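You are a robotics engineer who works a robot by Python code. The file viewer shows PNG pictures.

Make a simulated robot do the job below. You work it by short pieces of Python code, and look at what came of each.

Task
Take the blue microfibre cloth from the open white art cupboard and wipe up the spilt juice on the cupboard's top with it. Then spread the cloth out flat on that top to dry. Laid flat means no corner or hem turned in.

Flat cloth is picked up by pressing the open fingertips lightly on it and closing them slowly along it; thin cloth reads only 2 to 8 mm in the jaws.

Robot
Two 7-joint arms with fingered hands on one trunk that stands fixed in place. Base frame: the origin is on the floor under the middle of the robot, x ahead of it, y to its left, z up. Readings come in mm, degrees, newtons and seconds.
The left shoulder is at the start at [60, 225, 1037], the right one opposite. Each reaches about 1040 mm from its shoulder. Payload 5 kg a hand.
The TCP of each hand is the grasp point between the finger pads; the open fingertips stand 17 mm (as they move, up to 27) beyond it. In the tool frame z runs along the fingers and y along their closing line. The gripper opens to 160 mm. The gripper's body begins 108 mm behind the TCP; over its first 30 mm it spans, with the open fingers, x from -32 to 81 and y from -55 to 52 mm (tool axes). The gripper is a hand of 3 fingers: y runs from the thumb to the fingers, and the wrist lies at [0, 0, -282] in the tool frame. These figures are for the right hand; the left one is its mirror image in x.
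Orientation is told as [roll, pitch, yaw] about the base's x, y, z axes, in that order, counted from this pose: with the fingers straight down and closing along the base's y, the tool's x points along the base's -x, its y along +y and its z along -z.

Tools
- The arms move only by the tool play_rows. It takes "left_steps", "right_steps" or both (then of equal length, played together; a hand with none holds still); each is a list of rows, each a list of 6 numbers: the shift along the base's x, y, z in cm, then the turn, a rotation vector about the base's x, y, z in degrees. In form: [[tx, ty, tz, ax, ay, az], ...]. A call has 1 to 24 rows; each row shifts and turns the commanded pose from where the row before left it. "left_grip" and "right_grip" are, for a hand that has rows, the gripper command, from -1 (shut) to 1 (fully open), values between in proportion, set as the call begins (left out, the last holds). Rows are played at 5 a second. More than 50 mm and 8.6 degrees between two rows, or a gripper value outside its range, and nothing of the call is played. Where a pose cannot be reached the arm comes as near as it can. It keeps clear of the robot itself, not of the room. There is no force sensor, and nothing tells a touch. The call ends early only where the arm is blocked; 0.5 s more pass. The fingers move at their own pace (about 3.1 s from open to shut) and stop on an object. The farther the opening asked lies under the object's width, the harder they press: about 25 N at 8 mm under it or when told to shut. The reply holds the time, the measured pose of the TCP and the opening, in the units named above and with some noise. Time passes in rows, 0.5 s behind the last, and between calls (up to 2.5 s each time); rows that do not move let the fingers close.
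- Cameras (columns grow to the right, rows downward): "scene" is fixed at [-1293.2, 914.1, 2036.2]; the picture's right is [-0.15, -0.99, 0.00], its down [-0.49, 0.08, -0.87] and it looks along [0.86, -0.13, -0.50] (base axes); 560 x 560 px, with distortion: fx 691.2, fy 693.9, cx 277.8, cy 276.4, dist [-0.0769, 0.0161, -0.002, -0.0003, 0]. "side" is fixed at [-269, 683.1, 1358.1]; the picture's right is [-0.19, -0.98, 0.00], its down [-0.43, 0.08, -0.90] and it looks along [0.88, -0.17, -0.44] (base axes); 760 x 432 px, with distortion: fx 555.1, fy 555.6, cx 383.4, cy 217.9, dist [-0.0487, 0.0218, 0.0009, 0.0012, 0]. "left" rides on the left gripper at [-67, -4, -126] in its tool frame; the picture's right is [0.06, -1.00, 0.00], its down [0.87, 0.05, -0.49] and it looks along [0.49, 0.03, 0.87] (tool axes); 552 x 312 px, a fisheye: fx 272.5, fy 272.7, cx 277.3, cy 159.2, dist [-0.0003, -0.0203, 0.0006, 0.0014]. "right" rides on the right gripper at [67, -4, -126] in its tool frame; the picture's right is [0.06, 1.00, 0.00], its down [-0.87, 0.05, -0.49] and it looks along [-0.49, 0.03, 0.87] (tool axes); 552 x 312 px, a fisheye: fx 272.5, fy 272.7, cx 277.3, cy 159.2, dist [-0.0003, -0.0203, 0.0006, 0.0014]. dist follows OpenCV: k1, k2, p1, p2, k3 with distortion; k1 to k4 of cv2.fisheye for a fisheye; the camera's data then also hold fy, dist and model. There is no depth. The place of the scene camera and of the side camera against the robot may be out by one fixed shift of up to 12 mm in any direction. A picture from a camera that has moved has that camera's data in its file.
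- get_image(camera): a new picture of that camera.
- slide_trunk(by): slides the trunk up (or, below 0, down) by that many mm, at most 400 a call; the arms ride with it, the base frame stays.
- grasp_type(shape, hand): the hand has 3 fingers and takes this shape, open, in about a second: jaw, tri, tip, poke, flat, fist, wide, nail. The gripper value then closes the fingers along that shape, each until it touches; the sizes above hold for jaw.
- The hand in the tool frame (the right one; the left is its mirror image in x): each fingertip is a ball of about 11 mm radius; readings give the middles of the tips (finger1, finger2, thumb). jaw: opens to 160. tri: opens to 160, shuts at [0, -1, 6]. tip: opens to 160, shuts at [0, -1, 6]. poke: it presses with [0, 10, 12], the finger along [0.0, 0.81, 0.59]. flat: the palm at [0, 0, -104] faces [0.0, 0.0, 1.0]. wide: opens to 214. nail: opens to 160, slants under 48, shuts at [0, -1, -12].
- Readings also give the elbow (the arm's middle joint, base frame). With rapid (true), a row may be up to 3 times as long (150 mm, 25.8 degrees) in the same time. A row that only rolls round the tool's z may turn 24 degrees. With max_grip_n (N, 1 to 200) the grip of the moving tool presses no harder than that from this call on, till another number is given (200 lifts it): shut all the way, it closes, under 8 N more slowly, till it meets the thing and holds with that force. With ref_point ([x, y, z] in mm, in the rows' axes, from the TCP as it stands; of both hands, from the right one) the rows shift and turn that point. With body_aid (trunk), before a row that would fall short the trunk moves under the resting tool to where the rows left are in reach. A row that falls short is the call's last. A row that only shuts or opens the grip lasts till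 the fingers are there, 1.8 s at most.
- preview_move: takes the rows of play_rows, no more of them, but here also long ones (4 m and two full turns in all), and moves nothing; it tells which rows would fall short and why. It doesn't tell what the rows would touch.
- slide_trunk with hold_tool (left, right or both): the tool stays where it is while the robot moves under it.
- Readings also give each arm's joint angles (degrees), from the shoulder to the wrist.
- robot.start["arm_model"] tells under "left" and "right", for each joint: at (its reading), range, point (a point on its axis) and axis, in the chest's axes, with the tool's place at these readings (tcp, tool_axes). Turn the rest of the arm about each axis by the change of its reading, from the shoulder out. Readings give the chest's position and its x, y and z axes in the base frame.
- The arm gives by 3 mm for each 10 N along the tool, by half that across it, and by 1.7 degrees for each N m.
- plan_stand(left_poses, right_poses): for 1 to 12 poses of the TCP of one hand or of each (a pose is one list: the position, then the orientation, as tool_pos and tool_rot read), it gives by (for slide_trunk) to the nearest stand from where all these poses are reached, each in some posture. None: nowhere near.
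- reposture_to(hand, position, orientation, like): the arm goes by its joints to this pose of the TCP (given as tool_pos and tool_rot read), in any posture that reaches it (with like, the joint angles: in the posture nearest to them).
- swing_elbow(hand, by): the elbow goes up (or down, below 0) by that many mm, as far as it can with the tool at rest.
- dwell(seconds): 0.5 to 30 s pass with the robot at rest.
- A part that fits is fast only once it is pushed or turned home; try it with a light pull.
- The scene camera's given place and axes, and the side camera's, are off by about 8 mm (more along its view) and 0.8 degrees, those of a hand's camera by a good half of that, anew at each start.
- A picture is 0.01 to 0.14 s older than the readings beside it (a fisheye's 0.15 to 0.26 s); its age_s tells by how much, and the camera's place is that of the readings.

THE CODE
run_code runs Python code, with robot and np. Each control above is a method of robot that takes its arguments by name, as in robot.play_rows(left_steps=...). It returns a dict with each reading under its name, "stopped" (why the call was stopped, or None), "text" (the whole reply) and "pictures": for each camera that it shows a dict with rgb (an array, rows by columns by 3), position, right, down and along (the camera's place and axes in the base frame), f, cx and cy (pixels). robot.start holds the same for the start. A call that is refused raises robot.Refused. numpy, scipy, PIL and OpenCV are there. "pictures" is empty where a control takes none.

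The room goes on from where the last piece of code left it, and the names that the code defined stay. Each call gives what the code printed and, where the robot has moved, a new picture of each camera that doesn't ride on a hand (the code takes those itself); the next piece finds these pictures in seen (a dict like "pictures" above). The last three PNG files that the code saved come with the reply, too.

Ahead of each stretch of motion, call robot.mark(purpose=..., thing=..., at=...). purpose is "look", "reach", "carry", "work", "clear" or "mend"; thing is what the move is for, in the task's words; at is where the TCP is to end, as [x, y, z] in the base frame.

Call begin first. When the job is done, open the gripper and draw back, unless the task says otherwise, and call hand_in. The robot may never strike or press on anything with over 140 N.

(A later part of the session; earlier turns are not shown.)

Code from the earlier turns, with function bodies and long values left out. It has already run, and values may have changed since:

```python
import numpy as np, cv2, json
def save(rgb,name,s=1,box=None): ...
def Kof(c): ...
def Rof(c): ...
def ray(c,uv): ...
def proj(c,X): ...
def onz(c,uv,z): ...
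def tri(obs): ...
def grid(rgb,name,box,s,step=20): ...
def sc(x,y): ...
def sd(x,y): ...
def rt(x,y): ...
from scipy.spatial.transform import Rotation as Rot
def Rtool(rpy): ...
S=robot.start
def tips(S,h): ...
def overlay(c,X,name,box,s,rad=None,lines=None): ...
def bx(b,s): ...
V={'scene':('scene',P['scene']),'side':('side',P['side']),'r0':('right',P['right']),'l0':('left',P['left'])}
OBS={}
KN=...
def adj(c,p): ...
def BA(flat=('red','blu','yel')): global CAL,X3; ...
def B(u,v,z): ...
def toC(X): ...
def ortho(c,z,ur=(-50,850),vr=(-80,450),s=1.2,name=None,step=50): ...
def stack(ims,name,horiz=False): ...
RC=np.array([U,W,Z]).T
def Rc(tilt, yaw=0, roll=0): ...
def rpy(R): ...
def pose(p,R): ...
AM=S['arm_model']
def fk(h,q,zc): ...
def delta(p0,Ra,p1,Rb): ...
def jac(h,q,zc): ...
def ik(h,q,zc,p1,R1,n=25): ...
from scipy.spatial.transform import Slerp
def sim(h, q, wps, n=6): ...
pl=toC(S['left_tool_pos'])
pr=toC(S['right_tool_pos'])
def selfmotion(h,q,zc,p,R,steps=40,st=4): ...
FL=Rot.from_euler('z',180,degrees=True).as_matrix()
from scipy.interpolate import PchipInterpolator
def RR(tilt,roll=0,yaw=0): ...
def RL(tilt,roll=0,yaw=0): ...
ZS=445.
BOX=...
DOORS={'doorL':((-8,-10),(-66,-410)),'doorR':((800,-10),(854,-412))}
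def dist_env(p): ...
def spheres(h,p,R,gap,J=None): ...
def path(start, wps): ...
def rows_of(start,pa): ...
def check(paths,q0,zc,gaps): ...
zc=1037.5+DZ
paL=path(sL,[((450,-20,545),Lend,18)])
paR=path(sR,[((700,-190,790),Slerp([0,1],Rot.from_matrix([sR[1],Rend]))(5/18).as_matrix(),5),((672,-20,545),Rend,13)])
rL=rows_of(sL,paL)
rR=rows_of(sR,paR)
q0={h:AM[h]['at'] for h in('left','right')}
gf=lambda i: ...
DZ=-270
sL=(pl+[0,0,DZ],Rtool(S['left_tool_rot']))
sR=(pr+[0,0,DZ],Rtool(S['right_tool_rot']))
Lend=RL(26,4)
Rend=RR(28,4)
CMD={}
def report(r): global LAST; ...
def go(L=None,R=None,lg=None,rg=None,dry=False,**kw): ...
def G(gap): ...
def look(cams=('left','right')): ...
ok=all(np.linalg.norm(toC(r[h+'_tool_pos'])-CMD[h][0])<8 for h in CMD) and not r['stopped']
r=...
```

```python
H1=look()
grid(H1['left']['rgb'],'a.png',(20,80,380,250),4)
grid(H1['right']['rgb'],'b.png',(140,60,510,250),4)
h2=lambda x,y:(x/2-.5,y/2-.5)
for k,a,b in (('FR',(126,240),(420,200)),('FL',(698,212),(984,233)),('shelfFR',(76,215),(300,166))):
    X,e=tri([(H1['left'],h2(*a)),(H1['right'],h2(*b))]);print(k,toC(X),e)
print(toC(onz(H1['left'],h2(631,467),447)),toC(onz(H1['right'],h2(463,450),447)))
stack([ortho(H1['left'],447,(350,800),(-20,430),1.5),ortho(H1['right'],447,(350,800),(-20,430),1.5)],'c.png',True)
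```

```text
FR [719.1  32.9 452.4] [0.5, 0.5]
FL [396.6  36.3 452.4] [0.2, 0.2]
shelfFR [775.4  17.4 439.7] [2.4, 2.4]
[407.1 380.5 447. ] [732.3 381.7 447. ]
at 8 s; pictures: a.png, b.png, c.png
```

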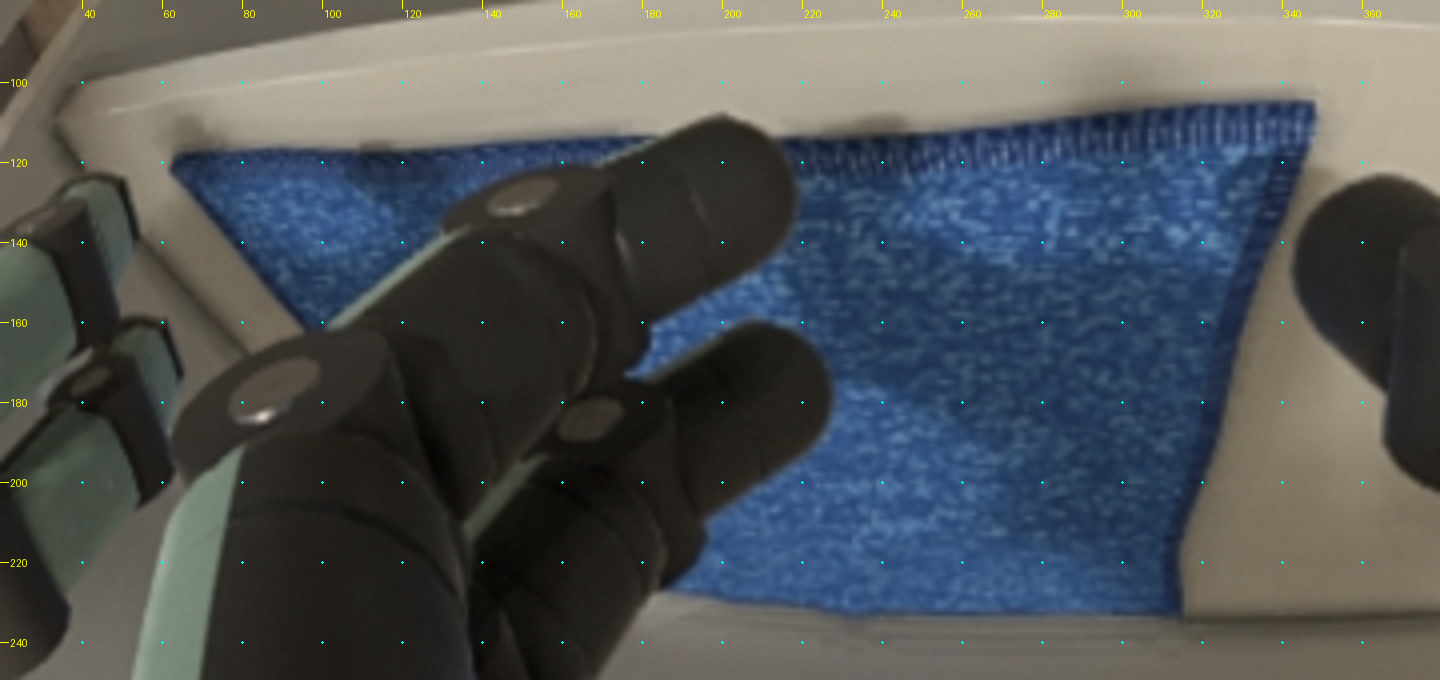

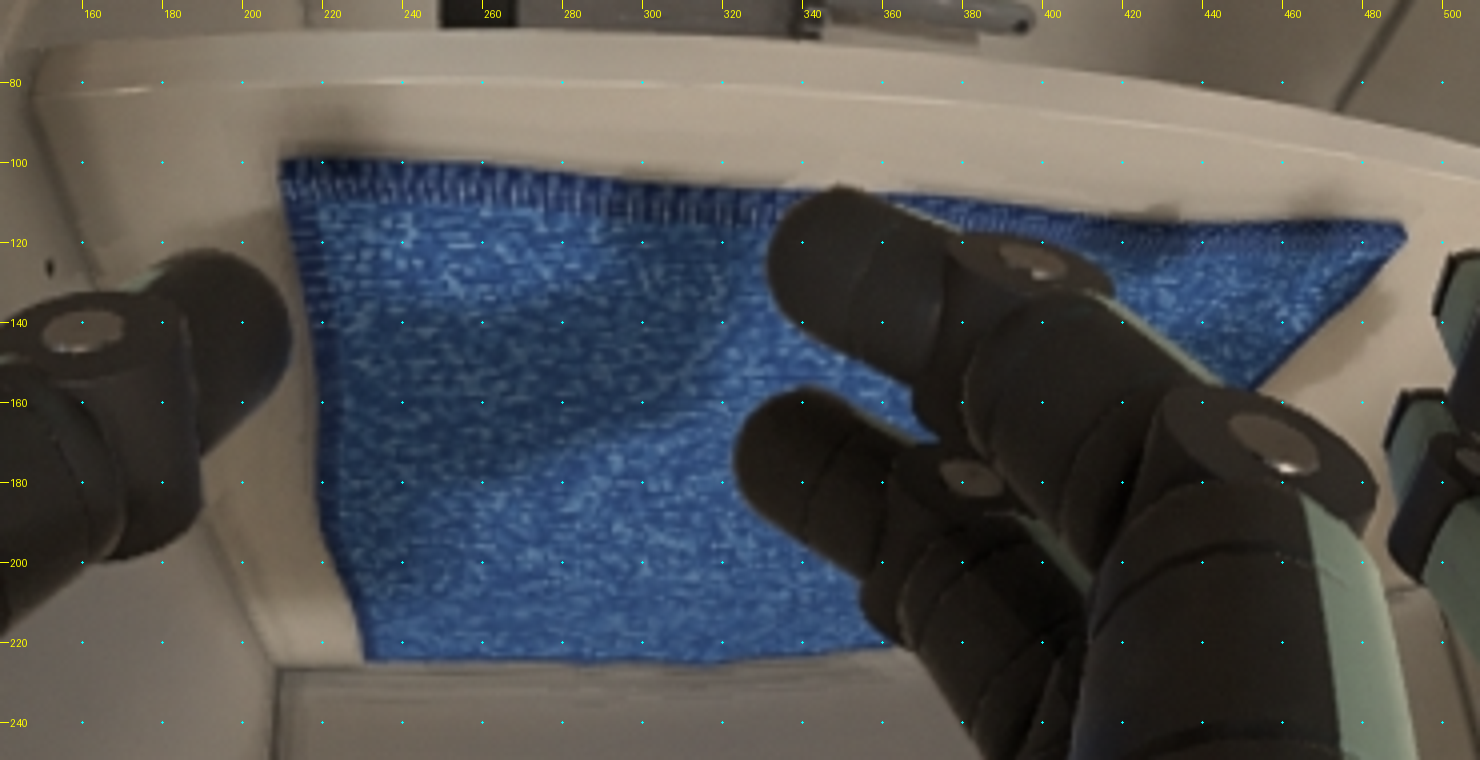

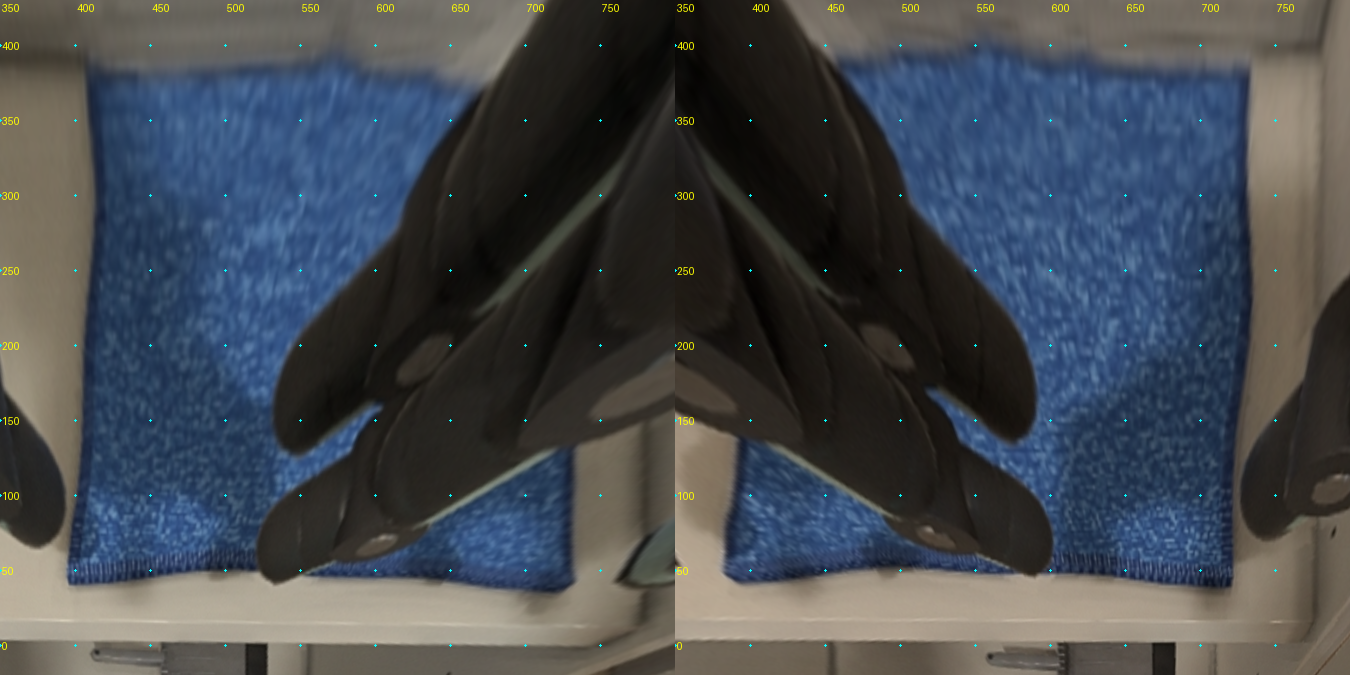

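```python
V['l1']=('left',H1['left']['raw']);V['r1']=('right',H1['right']['raw'])
a4=bx((20,80),4);b4=bx((140,60),4)
OBS['clothFR']+=[('l1',a4(173,163),.7),('r1',b4(279,163),.7)]
OBS['clothFL']+=[('l1',a4(1315,104),.7),('r1',b4(1406,229),.7)]
OBS['brushhole']=[('l1',h2(902,74),.6),('r1',h2(975,107),.6),('r0',rt(709,88),.8)]
OBS['panhole']=[('l1',h2(665,127),.6),('r1',h2(792,130),.6)]
OBS['pin1']=[('l1',h2(230.5,66),.5),('r1',h2(379,47),.5)]
OBS['pin2']=[('l1',h2(198.5,104),.5),('r1',h2(358,95),.5)]
OBS['pinL']=[('l1',h2(1047.5,119),.5),('r1',h2(1084,157),.5)]
OBS['pinL2']=[('l1',h2(1015,80),.5),('r1',h2(1057,121),.5)]
Tl=tips(LAST,'left');Tr=tips(LAST,'right')
KN+=[('l1',Tl[0],a4(722,190),2.5),('l1',Tl[1],a4(765,390),2.5),('l1',Tl[2],h2(729,292),2.5),('r1',Tr[0],b4(842,262),2.5),('r1',Tr[1],b4(803,455),2.5),('r1',Tr[2],h2(384,288),2.5)]
BA()
print(toC(X3['clothFR']),toC(X3['clothFL']),toC(X3['pin1']),toC(X3['pin2']),toC(X3['pinL']),toC(X3['pinL2']))
H1=look()
a=overlay(H1['left'],np.vstack([Tl,Tr]),None,(0,80,552,230),2,11);b=overlay(H1['right'],np.vstack([Tl,Tr]),None,(0,80,552,230),2,11)
stack([a,b],'a.png')
z=451
stack([ortho(H1['left'],z,(380,560),(0,140),4,step=20),ortho(H1['right'],z,(580,760),(0,140),4,step=20)],'c.png',True)
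```

```text
rms 2.8389887002168295 ztop 798.35998571612 1.4772560889830895
scene [7.31, 3.41, 14.24, -0.1, 0.31, -0.25]
side [-3.14, -0.16, 3.17, 0.09, -0.34, 0.44]
left [-3.51, -3.27, 6.7, 0.56, 0.08, 0.26]
right [4.23, 1.55, 0.35, 0.08, -0.03, -0.04]
red1 [499.3 568.5 798.4] [1.9 1.5 1.5]
blue1 [526.7 534.1 798.4] [1.9 1.4 1.5]
red2 [558.4 598.9 798.3] [2.  1.6 1.5]
yel1 [593.2 641.9 798.4] [2.1 1.8 1.5]
red3 [656.8 572.6 798.4] [2.1 1.7 1.5]
red4 [664.4 465.4 798.3] [1.9 1.5 1.5]
blue2 [647.6 410.9 798.4] [1.8 1.3 1.5]
blue3 [730.7 671.9 798.3] [2.5 2.1 1.5]
red5 [743.4 642.8 798.3] [2.4 2.1 1.5]
yel2 [650.5 704.1 798.4] [2.4 2.1 1.5]
clothFR [769.1 238.5 451.6] [2.  1.1 2.1]
clothFL [541.8 466.4 454. ] [1.1 1.8 1.5]
topFR [799.3 161.5 794.7] [3.8 2.1 3.6]
shelfFR [782.2 187.3 453.9] [5.5 3.  6.2]
doorL_tip_in [-99.7 469.8 799.9] [4.3 2.6 3.8]
doorL_tip_out [-111.5  483.1  801.9] [4.4 2.7 3.9]
clockFLtop [454.8 858.3 821.1] [4.  3.3 3.9]
doorR_tip_in [ 541.4 -166.1  797.9] [2.4 2.6 3.2]
brushhole [397.6 703.9 167.6] [3.7 7.1 7. ]
panhole [636.6 602.4 160.5] [2.5 4.9 6.3]
pin1 [858.1 221.2 205.7] [3.8 2.  6. ]
pin2 [864.4 222.3 273.3] [3.7 1.7 4.9]
pinL [288.1 740.3 281.5] [ 6.4 11.3  7.4]
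pinL2 [286.1 744.7 214.8] [ 6.4 10.9  8.4]
[720.4  35.4 451.6] [398.5  36.9 454. ] [795.7  85.8 205.7] [799.4  91.  273.3] [ 25.5  52.6 281.5] [ 21.   54.2 214.8]
at 8 s; pictures: a.png, c.png
```

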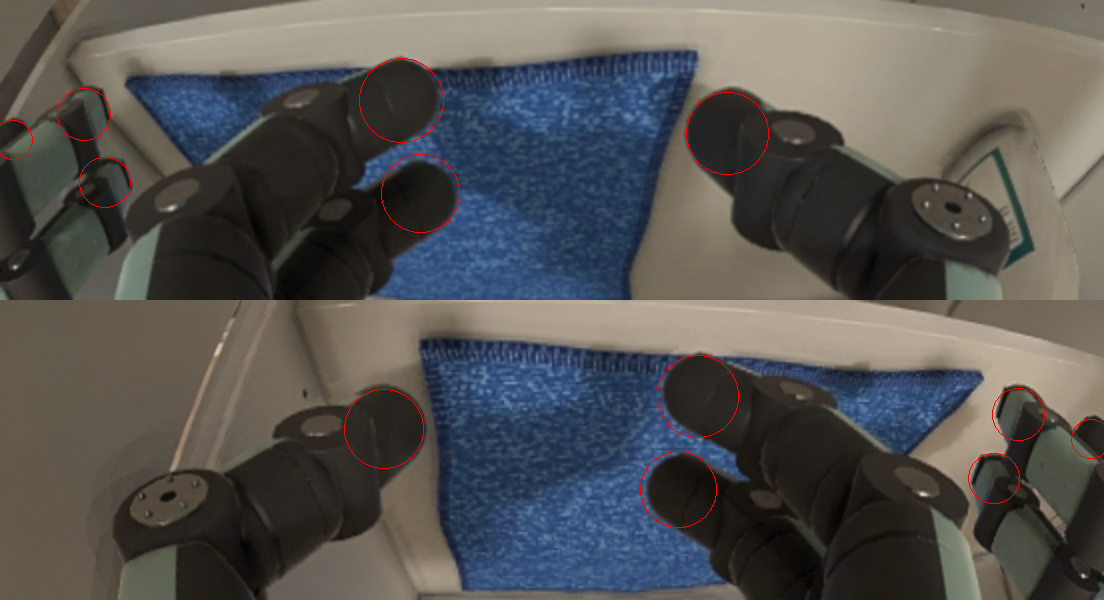

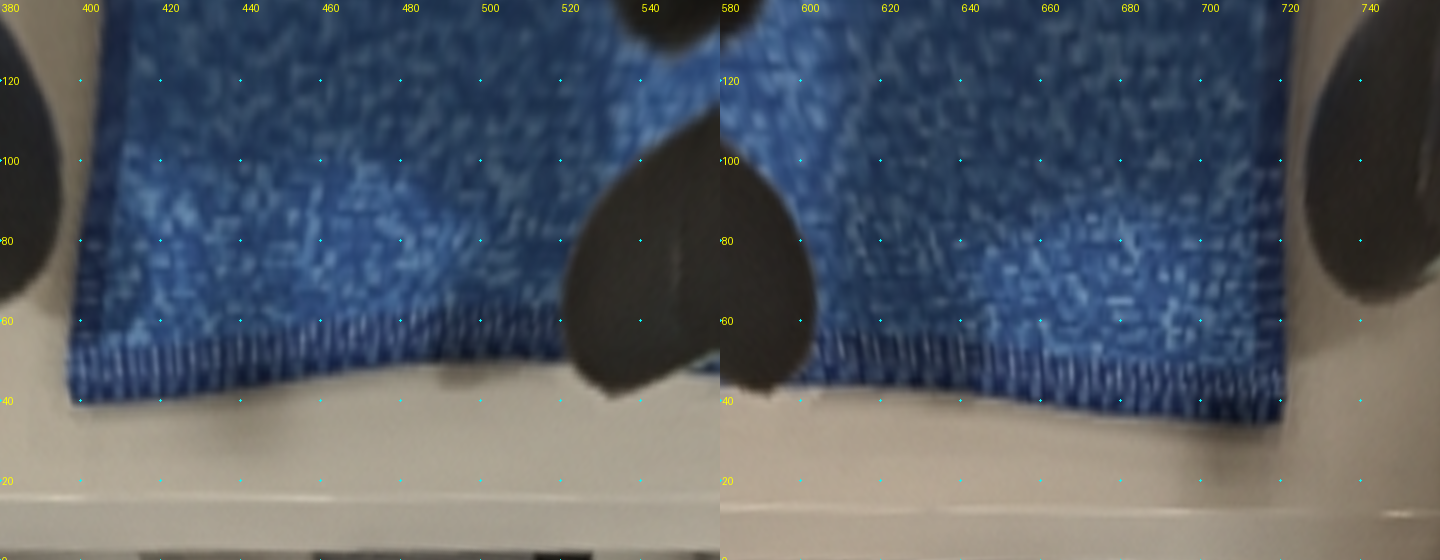

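```python
for k in ('pin1','pin2','pinL','pinL2','brushhole','panhole'): OBS.pop(k)
BA()
print(toC(X3['clothFR']),toC(X3['clothFL']))
r=robot.get_image(camera='left');print([k for k in r])
print(LAST['left_fingertips'],LAST['right_fingertips'])
def from_finger(h,F,R,gap):
    f=np.array([15 if h=='right' else -15,gap/2+11.3,6.])
    return np.array(F,float)-RC.T@R@f
ZC=452.
FLc=np.array([498,66,ZC+11-1.5]);FRc=np.array([622,59,ZC+11-1.5])
RLg=RL(28,5);RRg=RR(28,5)
tl=from_finger('left',FLc,RLg,62);tr_=from_finger('right',FRc,RRg,62)
print(tl,tr_, tl+RC.T@RLg@[0,-42.5,5.3], tr_+RC.T@RRg@[0,-42.5,5.3])
wl=[(tl+[0,-6,16],RLg,5),(tl,RLg,3)];wr=[(tr_+[0,-6,16],RRg,5),(tr_,RRg,3)]
go(wl,wr,dry=True)
```

```text
rms 0.40647201846553843 ztop 798.9088386295497 1.6431934647890103
scene [3.57, 3.76, 16.16, -0.1, 0.21, -0.27]
side [-2.55, -0.03, 3.06, 0.09, -0.31, 0.47]
left [-3.05, -1.78, 5.93, -0.06, 0.16, -0.18]
right [3.77, 1.41, 0.91, 0.18, -0.19, 0.14]
red1 [498.  568.5 798.9] [2.  1.5 1.7]
blue1 [525.4 534.2 798.9] [2.  1.4 1.7]
red2 [556.9 599.  798.9] [2.1 1.6 1.7]
yel1 [591.6 642.  798.9] [2.3 1.8 1.7]
red3 [655.3 572.8 798.9] [2.2 1.7 1.7]
red4 [663.2 465.6 798.9] [2.  1.5 1.7]
blue2 [646.6 411.1 798.9] [1.9 1.4 1.6]
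blue3 [728.8 672.  798.9] [2.6 2.1 1.7]
red5 [741.7 643.  798.9] [2.6 2.  1.7]
yel2 [648.7 704.1 798.9] [2.5 2.1 1.7]
clothFR [768.5 238.4 452.3] [2.  1.1 2. ]
clothFL [541.1 466.9 453.1] [1.1 1.9 1.6]
topFR [798.9 162.1 795.2] [3.7 2.1 3.6]
shelfFR [782.  187.8 454.3] [5.3 2.9 6.1]
doorL_tip_in [-95.7 470.9 796. ] [3.9 2.6 3.4]
doorL_tip_out [-107.3  484.2  797.8] [4.  2.6 3.5]
clockFLtop [460.4 859.5 817. ] [3.3 3.2 3.5]
doorR_tip_in [ 542.7 -166.5  797.3] [2.3 2.5 3.1]
[720.   34.9 452.3] [397.6  36.8 453.1]
['stopped', 'text', 'taken', 'pictures']
[[-14.3, 41.8, 6.0], [14.4, 41.9, 6.1], [-0.2, -42.6, 5.1]] [[14.4, 41.6, 6.3], [-14.6, 41.0, 6.0], [0.7, -42.5, 4.9]]
[454.8  76.4 470.1] [665.2  69.4 470.1] [412.9  78.9 461.7] [707.1  71.9 461.7]
rows 8 max step 31 mm 0.4 deg
rows 8 max step 29 mm 0.2 deg
left ikerr 0.1 q [  23.   37.    3.  116. -118.   31.   28.] elb [ 265. -157. 1014.] {'top': (20, 6, 19), 'shelf': (5, 7, 8)}
right ikerr 0.1 q [ -26.   90.   19.   33.  -47.   52. -106.] elb [ 663. -409.  797.] {'top': (29, 4, 17), 'sideR': (44, 7, 13), 'shelf': (5, 7, 8), 'doorR': (53, 6, 17)}
arm-arm (88, 3)
every row is in reach
at 8 s; pictures: scene, side
```

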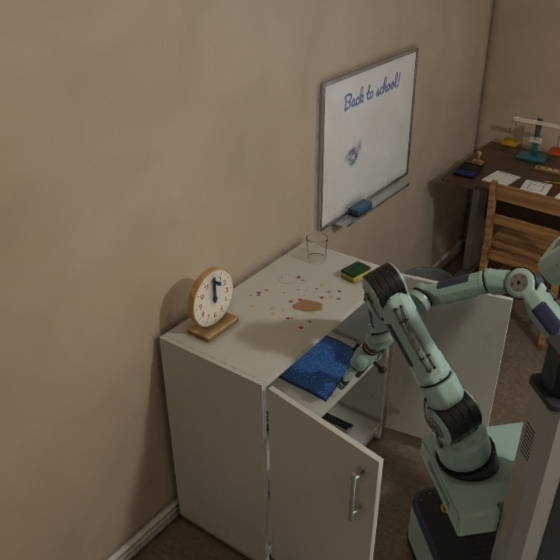

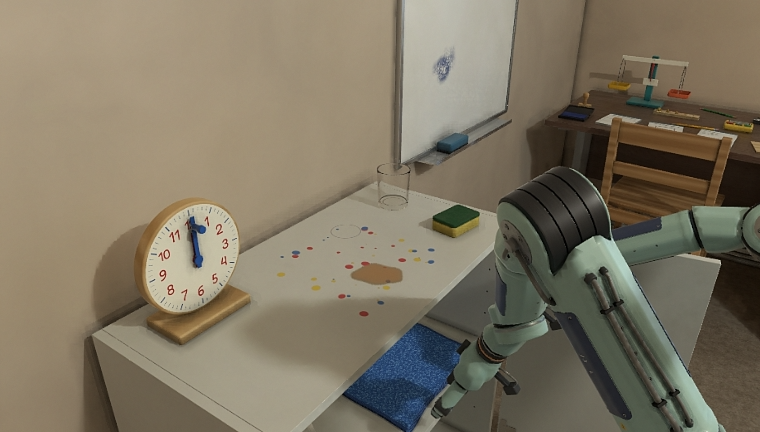

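```python
robot.mark(purpose='reach',thing='blue microfibre cloth',at=B(*tl).tolist())
r=go(wl,wr)
print(LAST['left_fingertips'],LAST['right_fingertips'])
H2=look()
save(H2['left']['rgb'],'left.png',2);save(H2['right']['rgb'],'right.png',2)
```

```text
rows 8 max step 31 mm 0.4 deg
rows 8 max step 29 mm 0.2 deg
t 10.0 stopped None chest [0.3, 0.2, 767.5]
left [456.5  77.7 473.5] err [1.7 1.3 3.4] rot [ 0.   0.1 -0.1] gap 62.3 q [23.3, 36.4, 4.6, 115.6, -117.2, 32.0, 25.8] elb [ 261.5 -155.9 1015.4]
   tips [[499.2, 67.9, 465.1], [498.2, 93.3, 478.4], [414.4, 80.0, 465.3]]
right [665.6  69.7 472.8] err [0.4 0.2 2.7] rot [ 0.1 -0.1  0.1] gap 62.1 q [-26.0, 89.6, 19.2, 33.9, -46.4, 51.3, -105.5] elb [ 661.7 -409.7  799.2]
   tips [[622.6, 59.2, 463.6], [624.9, 85.3, 477.9], [707.6, 71.4, 464.6]]
[[-14.3, 41.8, 6.0], [14.4, 41.9, 6.1], [-0.2, -42.6, 5.1]] [[15.2, 42.1, 6.4], [-14.6, 41.0, 6.0], [0.7, -42.5, 4.9]]
at 10 s; pictures: scene, side, left.png, right.png
```

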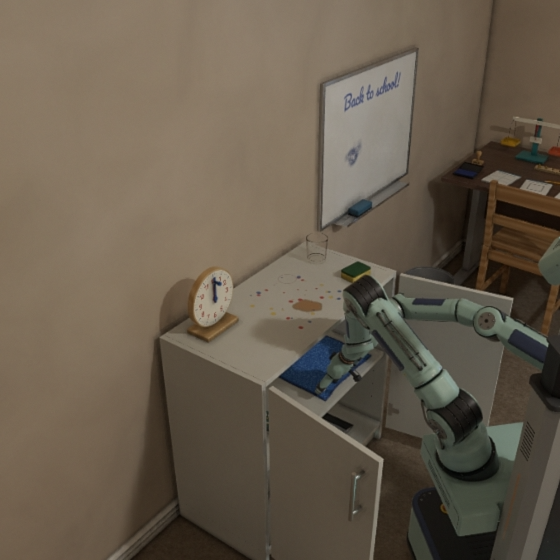

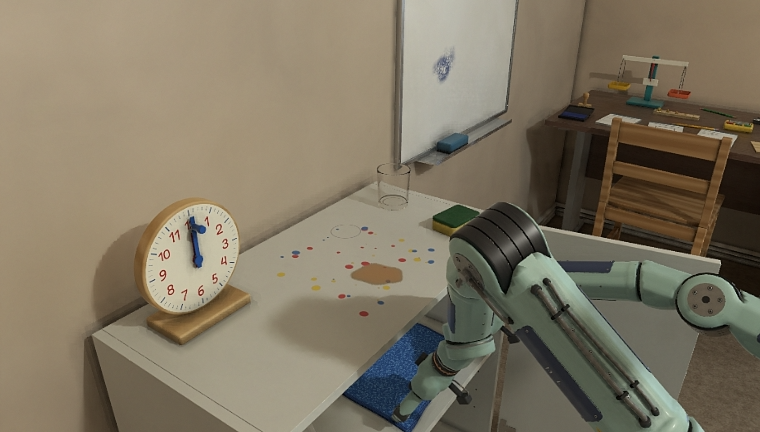

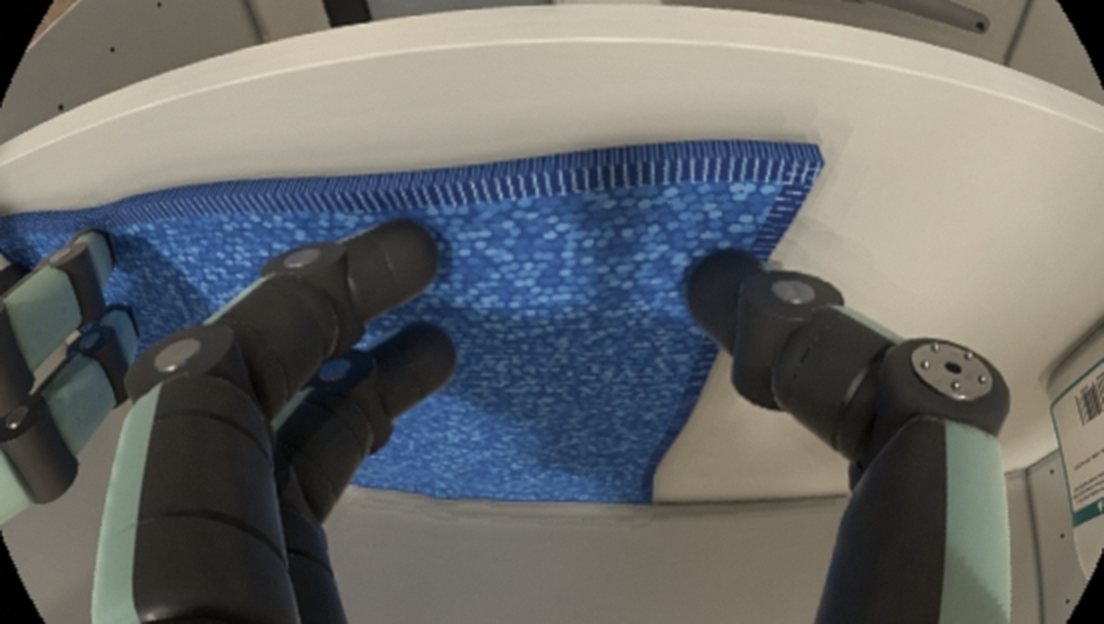

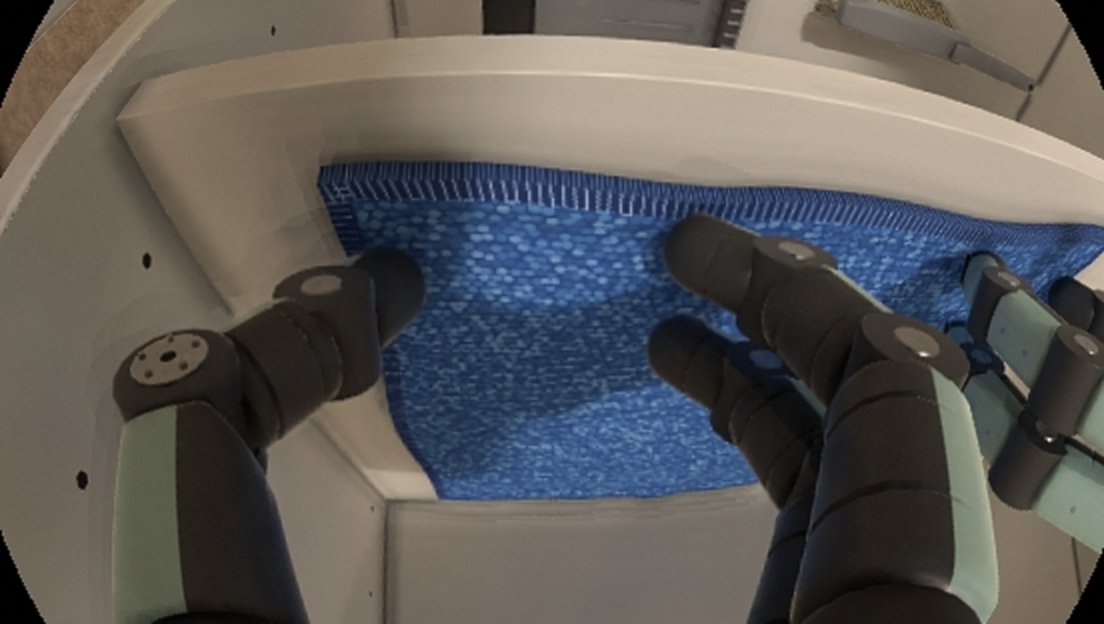

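```python
gaps=[46,35,25,15,9,8,8,8];rolls=[6,7,8.2,9.3,10,10,10,10]
wl=[(from_finger('left',FLc+[0,0,.8],RL(28,ro),g),RL(28,ro),1) for g,ro in zip(gaps,rolls)]
wr=[(from_finger('right',FRc+[0,0,.5],RR(28,ro),g),RR(28,ro),1) for g,ro in zip(gaps,rolls)]
robot.mark(purpose='reach',thing='blue microfibre cloth',at=B(*wl[-1][0]).tolist())
r=go(wl,wr,lg=-1,rg=-1)
print(LAST['left_fingertips'],LAST['right_fingertips'])
H3=look()
save(H3['left']['rgb'],'left.png',2);save(H3['right']['rgb'],'right.png',2)
```

```text
rows 8 max step 8 mm 1.2 deg
rows 8 max step 8 mm 1.2 deg
t 12.0 stopped None chest [0.4, 0.3, 767.3]
left [480.5  78.2 473. ] err [-0.2  1.8  1.2] rot [0.1 0.  0. ] gap 13.5 q [25.5, 37.0, 7.8, 115.3, -122.5, 30.1, 33.1] elb [ 258.7 -152.5 1010.3]
   tips [[500.0, 67.5, 463.9], [494.7, 94.0, 477.8], [462.4, 80.6, 465.5]]
right [640.1  70.  472.9] err [0.9 0.5 1.4] rot [ 0.2 -0.4 -0.1] gap 17.2 q [-25.6, 89.9, 21.8, 34.4, -44.2, 51.5, -105.8] elb [ 662.3 -410.2  800.3]
   tips [[618.0, 60.4, 463.2], [622.7, 86.9, 477.0], [660.2, 72.3, 464.8]]
[[-15.3, 17.6, 5.8], [15.0, 14.8, 5.4], [0.1, -19.2, 4.9]] [[14.7, 20.2, 7.2], [-15.4, 17.9, 7.0], [0.1, -21.2, 5.2]]
at 12 s; pictures: scene, side, left.png, right.png
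```

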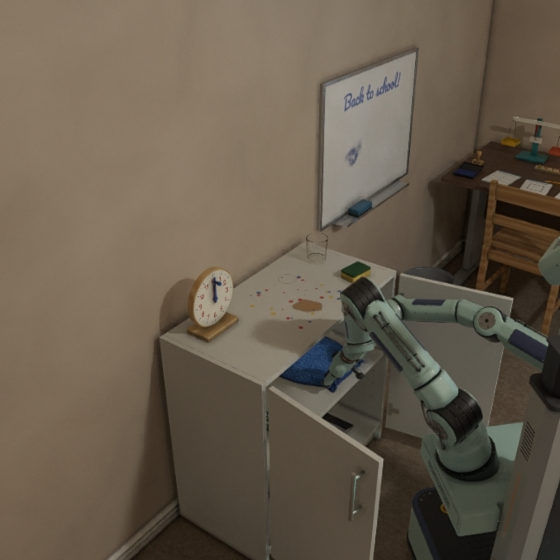

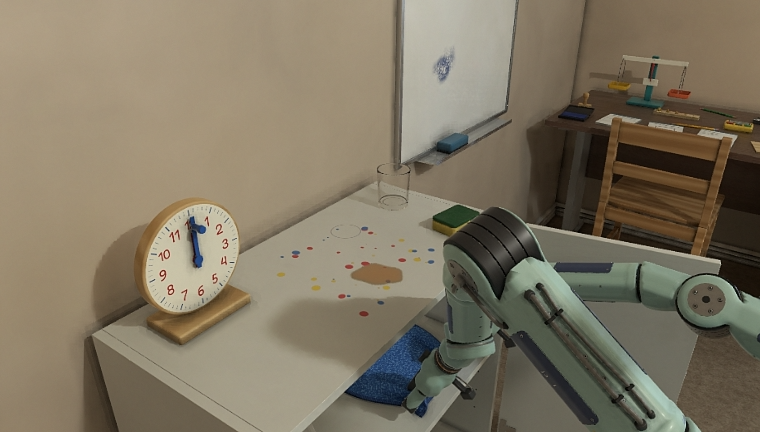

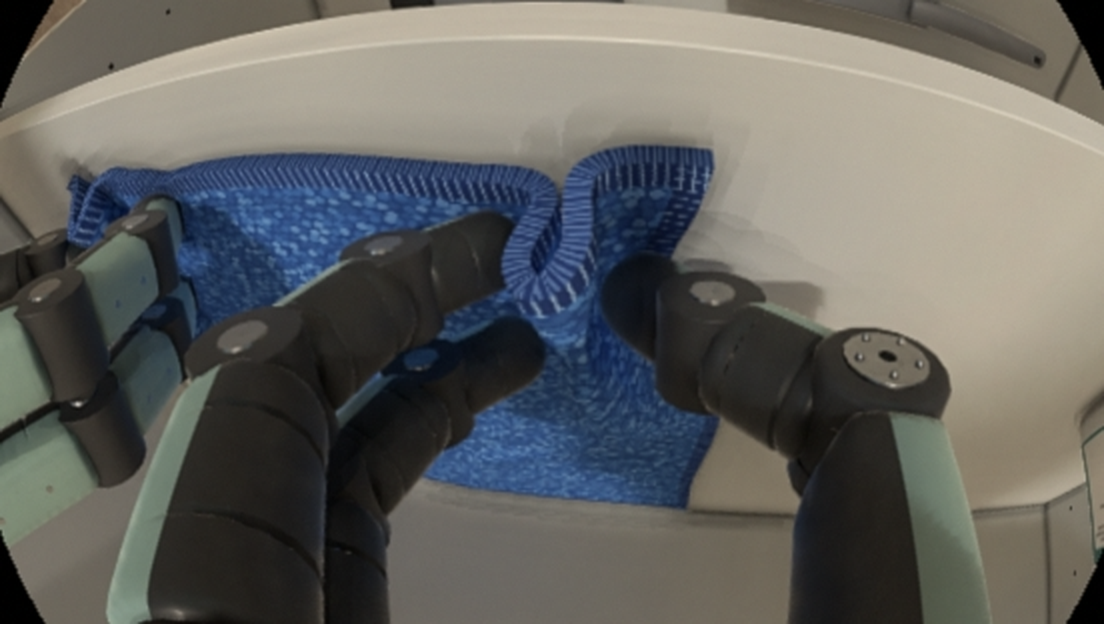

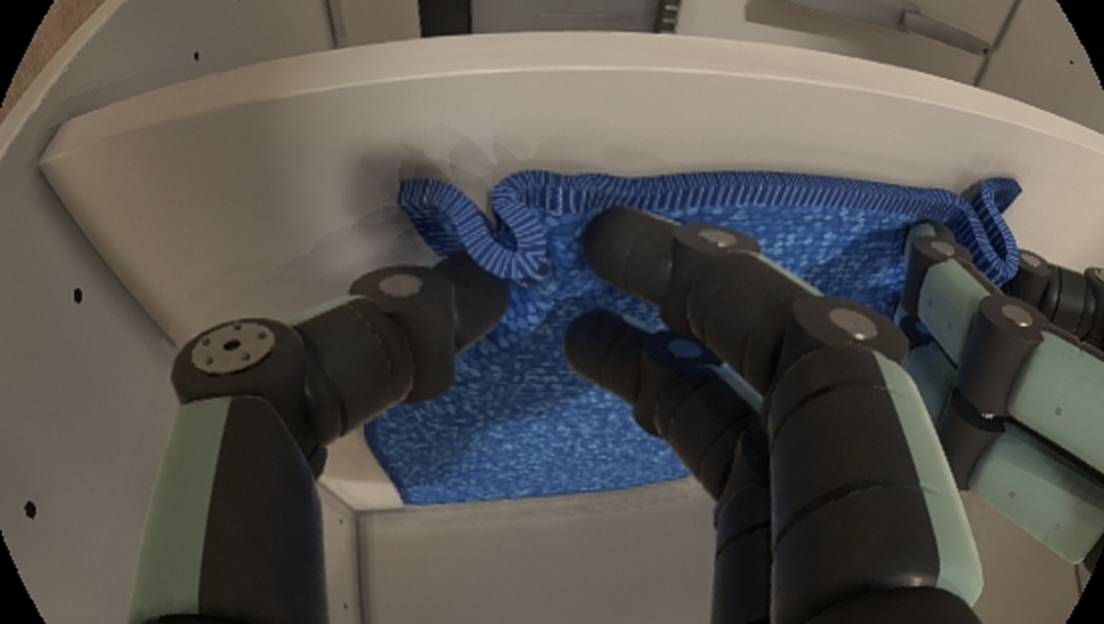

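```python
pL=CMD['left'][0];pR=CMD['right'][0]
wl=[(pL+[0,-8,12],RL(29,10),2),(pL+[0,-80,70],RL(31,10),5),((pL[0],-75,660),RL(33,10),7)]
wr=[(pR+[0,-8,12],RR(29,10),2),(pR+[0,-80,70],RR(31,10),5),((pR[0],-82,660),RR(33,10),7)]
go(wl,wr,dry=True)
robot.mark(purpose='carry',thing='blue microfibre cloth',at=B(*wl[-1][0]).tolist())
r=go(wl,wr)
H4=look()
save(H4['left']['rgb'],'left.png',2);save(H4['right']['rgb'],'right.png',2)
```

```text
rows 14 max step 21 mm 0.5 deg
rows 14 max step 21 mm 0.5 deg
left ikerr 0.1 q [  12.    8.   17.  138. -100.   44.   22.] elb [ 191. -309. 1134.] {'top': (24, 0, 19), 'shelf': (11, 0, 4)}
right ikerr 0.0 q [-20.  48.  20.  91. -42.  31. -83.] elb [ 733. -557. 1035.] {'top': (36, 0, 17), 'sideR': (60, 0, 13), 'shelf': (11, 0, 0), 'doorR': (58, 0, 17)}
arm-arm (69, 6)
every row is in reach
rows 14 max step 21 mm 0.5 deg
rows 14 max step 21 mm 0.5 deg
t 18.4 stopped None chest [0.5, 0.3, 767.3]
left [480.6 -75.3 660.8] err [-0.1 -0.3  0.8] rot [-0.2  0.3 -0. ] gap 0.3 q [12.0, 7.6, 16.6, 137.4, -99.4, 43.8, 20.6] elb [ 191.4 -311.4 1134.6]
   tips [[493.1, -84.2, 649.8], [489.4, -57.5, 663.5], [470.6, -71.7, 655.7]]
right [639.3 -81.8 661. ] err [0.1 0.2 1. ] rot [ 0.  -0.2  0.1] gap 0.2 q [-20.0, 48.4, 20.5, 90.4, -42.3, 31.8, -83.6] elb [ 734.3 -558.6 1037.1]
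   tips [[626.0, -91.8, 649.0], [632.6, -65.2, 663.9], [648.8, -78.8, 654.6]]
at 19 s; pictures: scene, side, left.png, right.png
```

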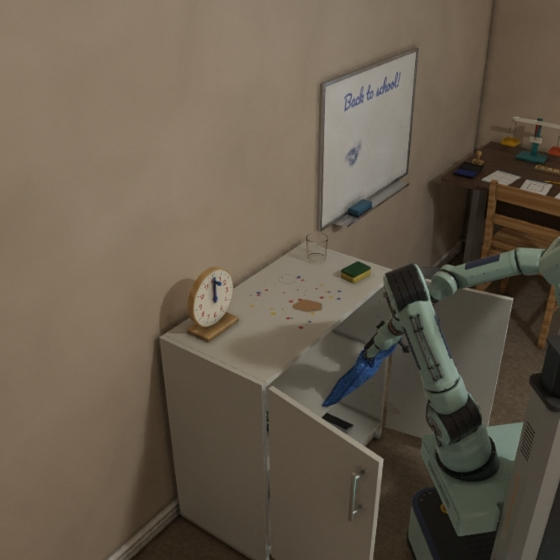

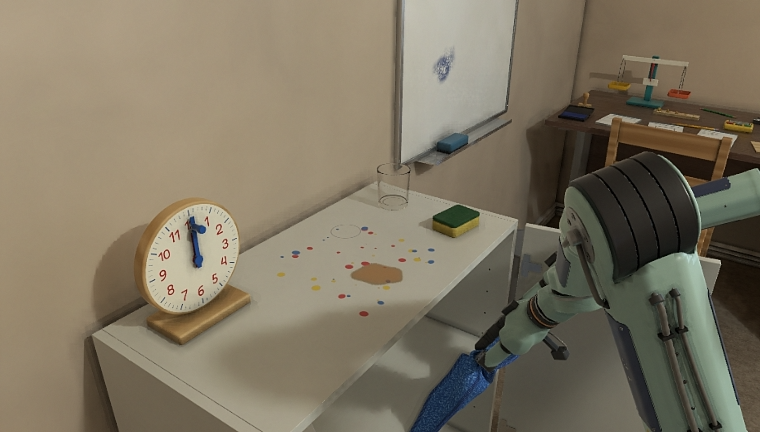

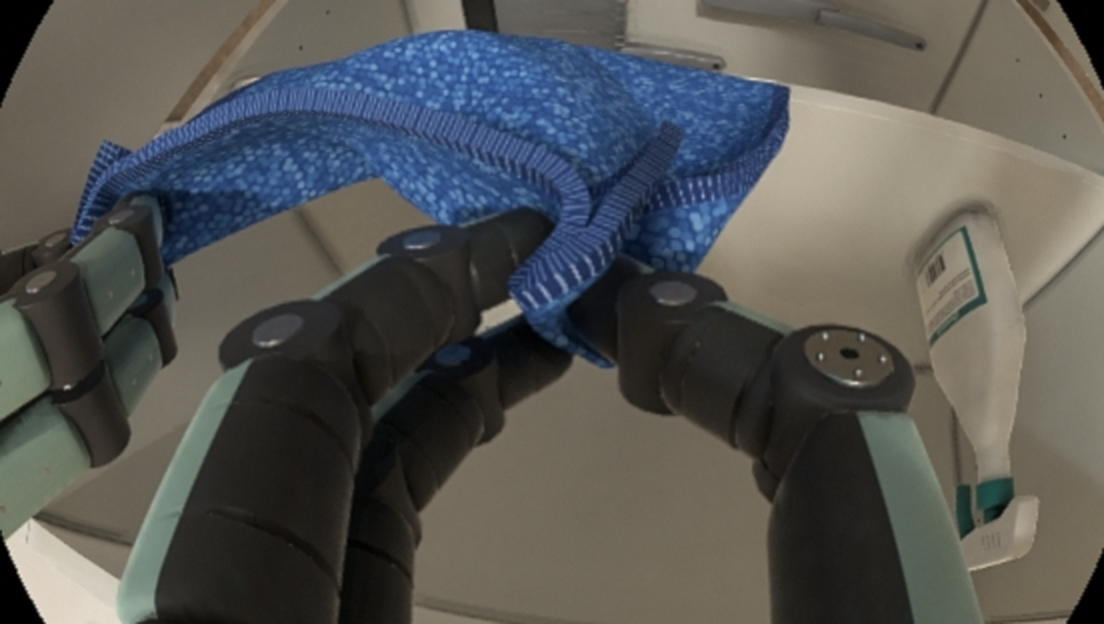

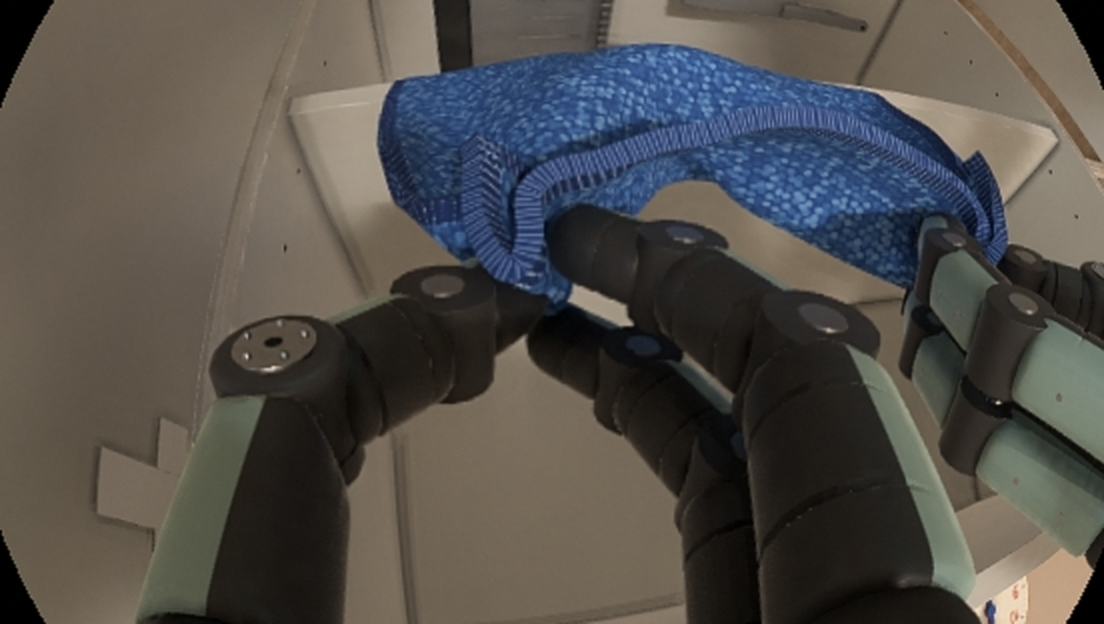

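```python
robot.mark(purpose='carry',thing='blue microfibre cloth',at=B(*(CMD['left'][0]+[0,0,290])).tolist())
r=robot.slide_trunk(by=290)
for h in CMD: CMD[h]=(CMD[h][0]+[0,0,290],CMD[h][1])
report(r)
H5=look(('left','right','side','scene'))
save(H5['left']['rgb'],'left.png',2);save(H5['right']['rgb'],'right.png',2);save(H5['scene']['rgb'],'scene.png',4,(240,220,460,440))
```

```text
t 22.7 stopped None chest [0.5, -0.3, 1058.7]
left [480.7 -74.5 951.3] err [-0.1  0.5  1.3] rot [-0.2  0.3 -0. ] gap 0.3 q [12.0, 7.7, 16.5, 137.4, -99.6, 43.8, 20.8] elb [ 193.2 -308.8 1426.1]
   tips [[493.1, -83.4, 940.3], [489.5, -56.7, 954.0], [470.6, -71.0, 946.2]]
right [640.  -83.1 949.1] err [ 0.8 -1.1 -0.9] rot [ 0.  -0.2  0.1] gap 0.2 q [-19.7, 48.5, 20.8, 90.5, -42.9, 31.7, -83.2] elb [ 734.3 -554.7 1324.8]
   tips [[626.7, -93.1, 937.1], [633.4, -66.5, 952.0], [649.5, -80.1, 942.7]]
at 23 s; pictures: scene, side, left.png, right.png, scene.png
```

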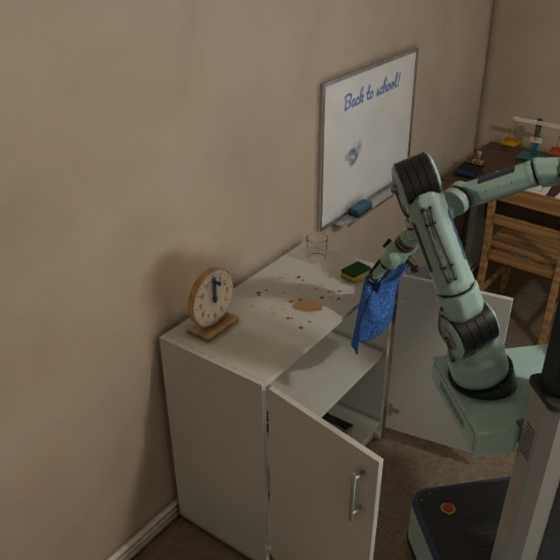

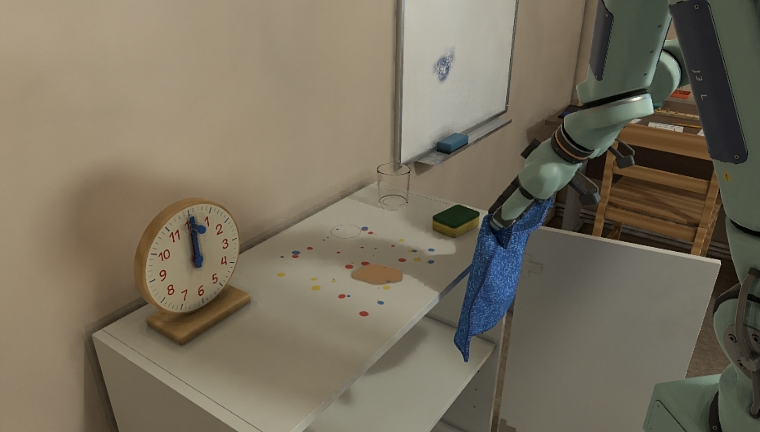

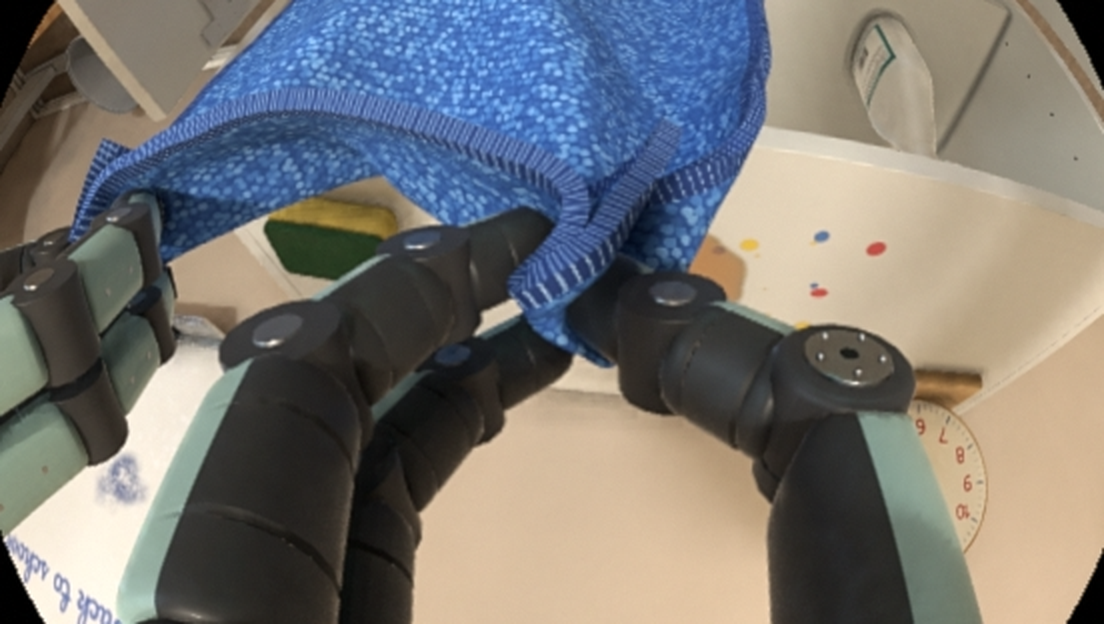

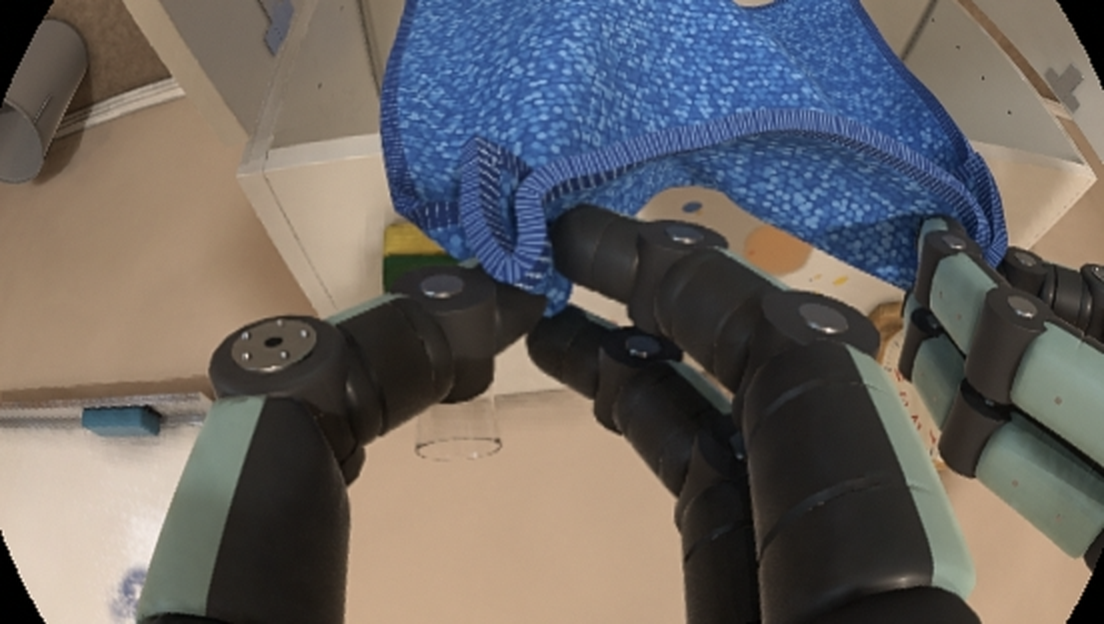

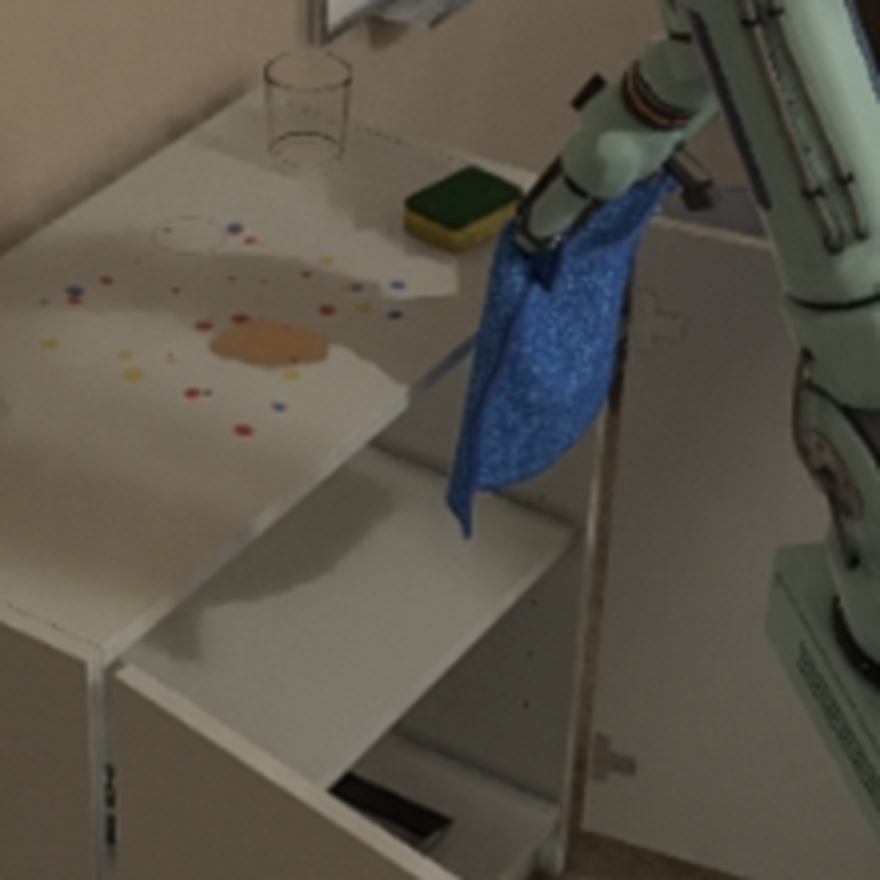

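```python
Jc=np.array([413,131.]);YW=-42
dv=np.array([np.sin(np.radians(-YW)),np.cos(np.radians(YW))]);nv=np.array([dv[1],-dv[0]])
def wp(d,n,z): return np.array([*(Jc+d*dv+n*nv),z])
RLw=RL(10,6,YW);RRw=RR(28,20,YW)
def half(a,b,t): return Slerp([0,1],Rot.from_matrix([a,b]))(t).as_matrix()
OFF=np.array([*(148*nv),45])
l1=wp(-62,30,824)
wl=[((412,8,905),half(CMD['left'][1],RLw,.6),7),(l1+[-3,-6,16],RLw,5),(l1,RLw,3)]
wr=[((550,-60,922),half(CMD['right'][1],RRw,.6),7),(l1+OFF+[0,-4,10],RRw,5),(l1+OFF,RRw,3)]
pa,pb=path(CMD['left'],wl),path(CMD['right'],wr)
print([round(np.linalg.norm(a[0]-b[0])) for a,b in zip(pa,pb)])
go(wl,wr,dry=True)
lanes=[(60,30),(60,6),(-55,6),(-55,-18),(55,-18),(45,-44),(-45,-44)]
wl2=wl+[(wp(d,n,822),RLw,3) for d,n in lanes][:3];wr2=wr+[(wp(d,n,822)+OFF,RRw,3) for d,n in lanes][:3]
go(wl2,wr2,dry=True)
```

```text
[158, 157, 157, 156, 156, 155, 155, 154, 153, 152, 153, 154, 155, 156, 155]
rows 15 max step 20 mm 4.3 deg
rows 15 max step 16 mm 3.6 deg
left ikerr 0.1 q [  46.   29.   22.  102.  -42.   44. -106.] elb [ 163. -171. 1317.] {'top': (8, 14, 4)}
right ikerr 0.0 q [-60.  63. -14.  85. -34.  20. -17.] elb [ 509. -478. 1308.] {'top': (62, 14, 0)}
arm-arm (68, 0)
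every row is in reach
rows 24 max step 56 mm 4.3 deg
rows 24 max step 57 mm 3.6 deg
left ikerr 0.2 q [  48.   31.   23.   98.  -42.   46. -109.] elb [ 157. -163. 1307.] {'top': (6, 17, 4)}
right ikerr 0.1 q [-59.  66. -12.  79. -35.  24. -17.] elb [ 507. -465. 1291.] {'top': (50, 22, 8), 'sponge': (31, 17, 8)}
arm-arm (68, 0)
every row is in reach
at 26 s; pictures: scene, side
```

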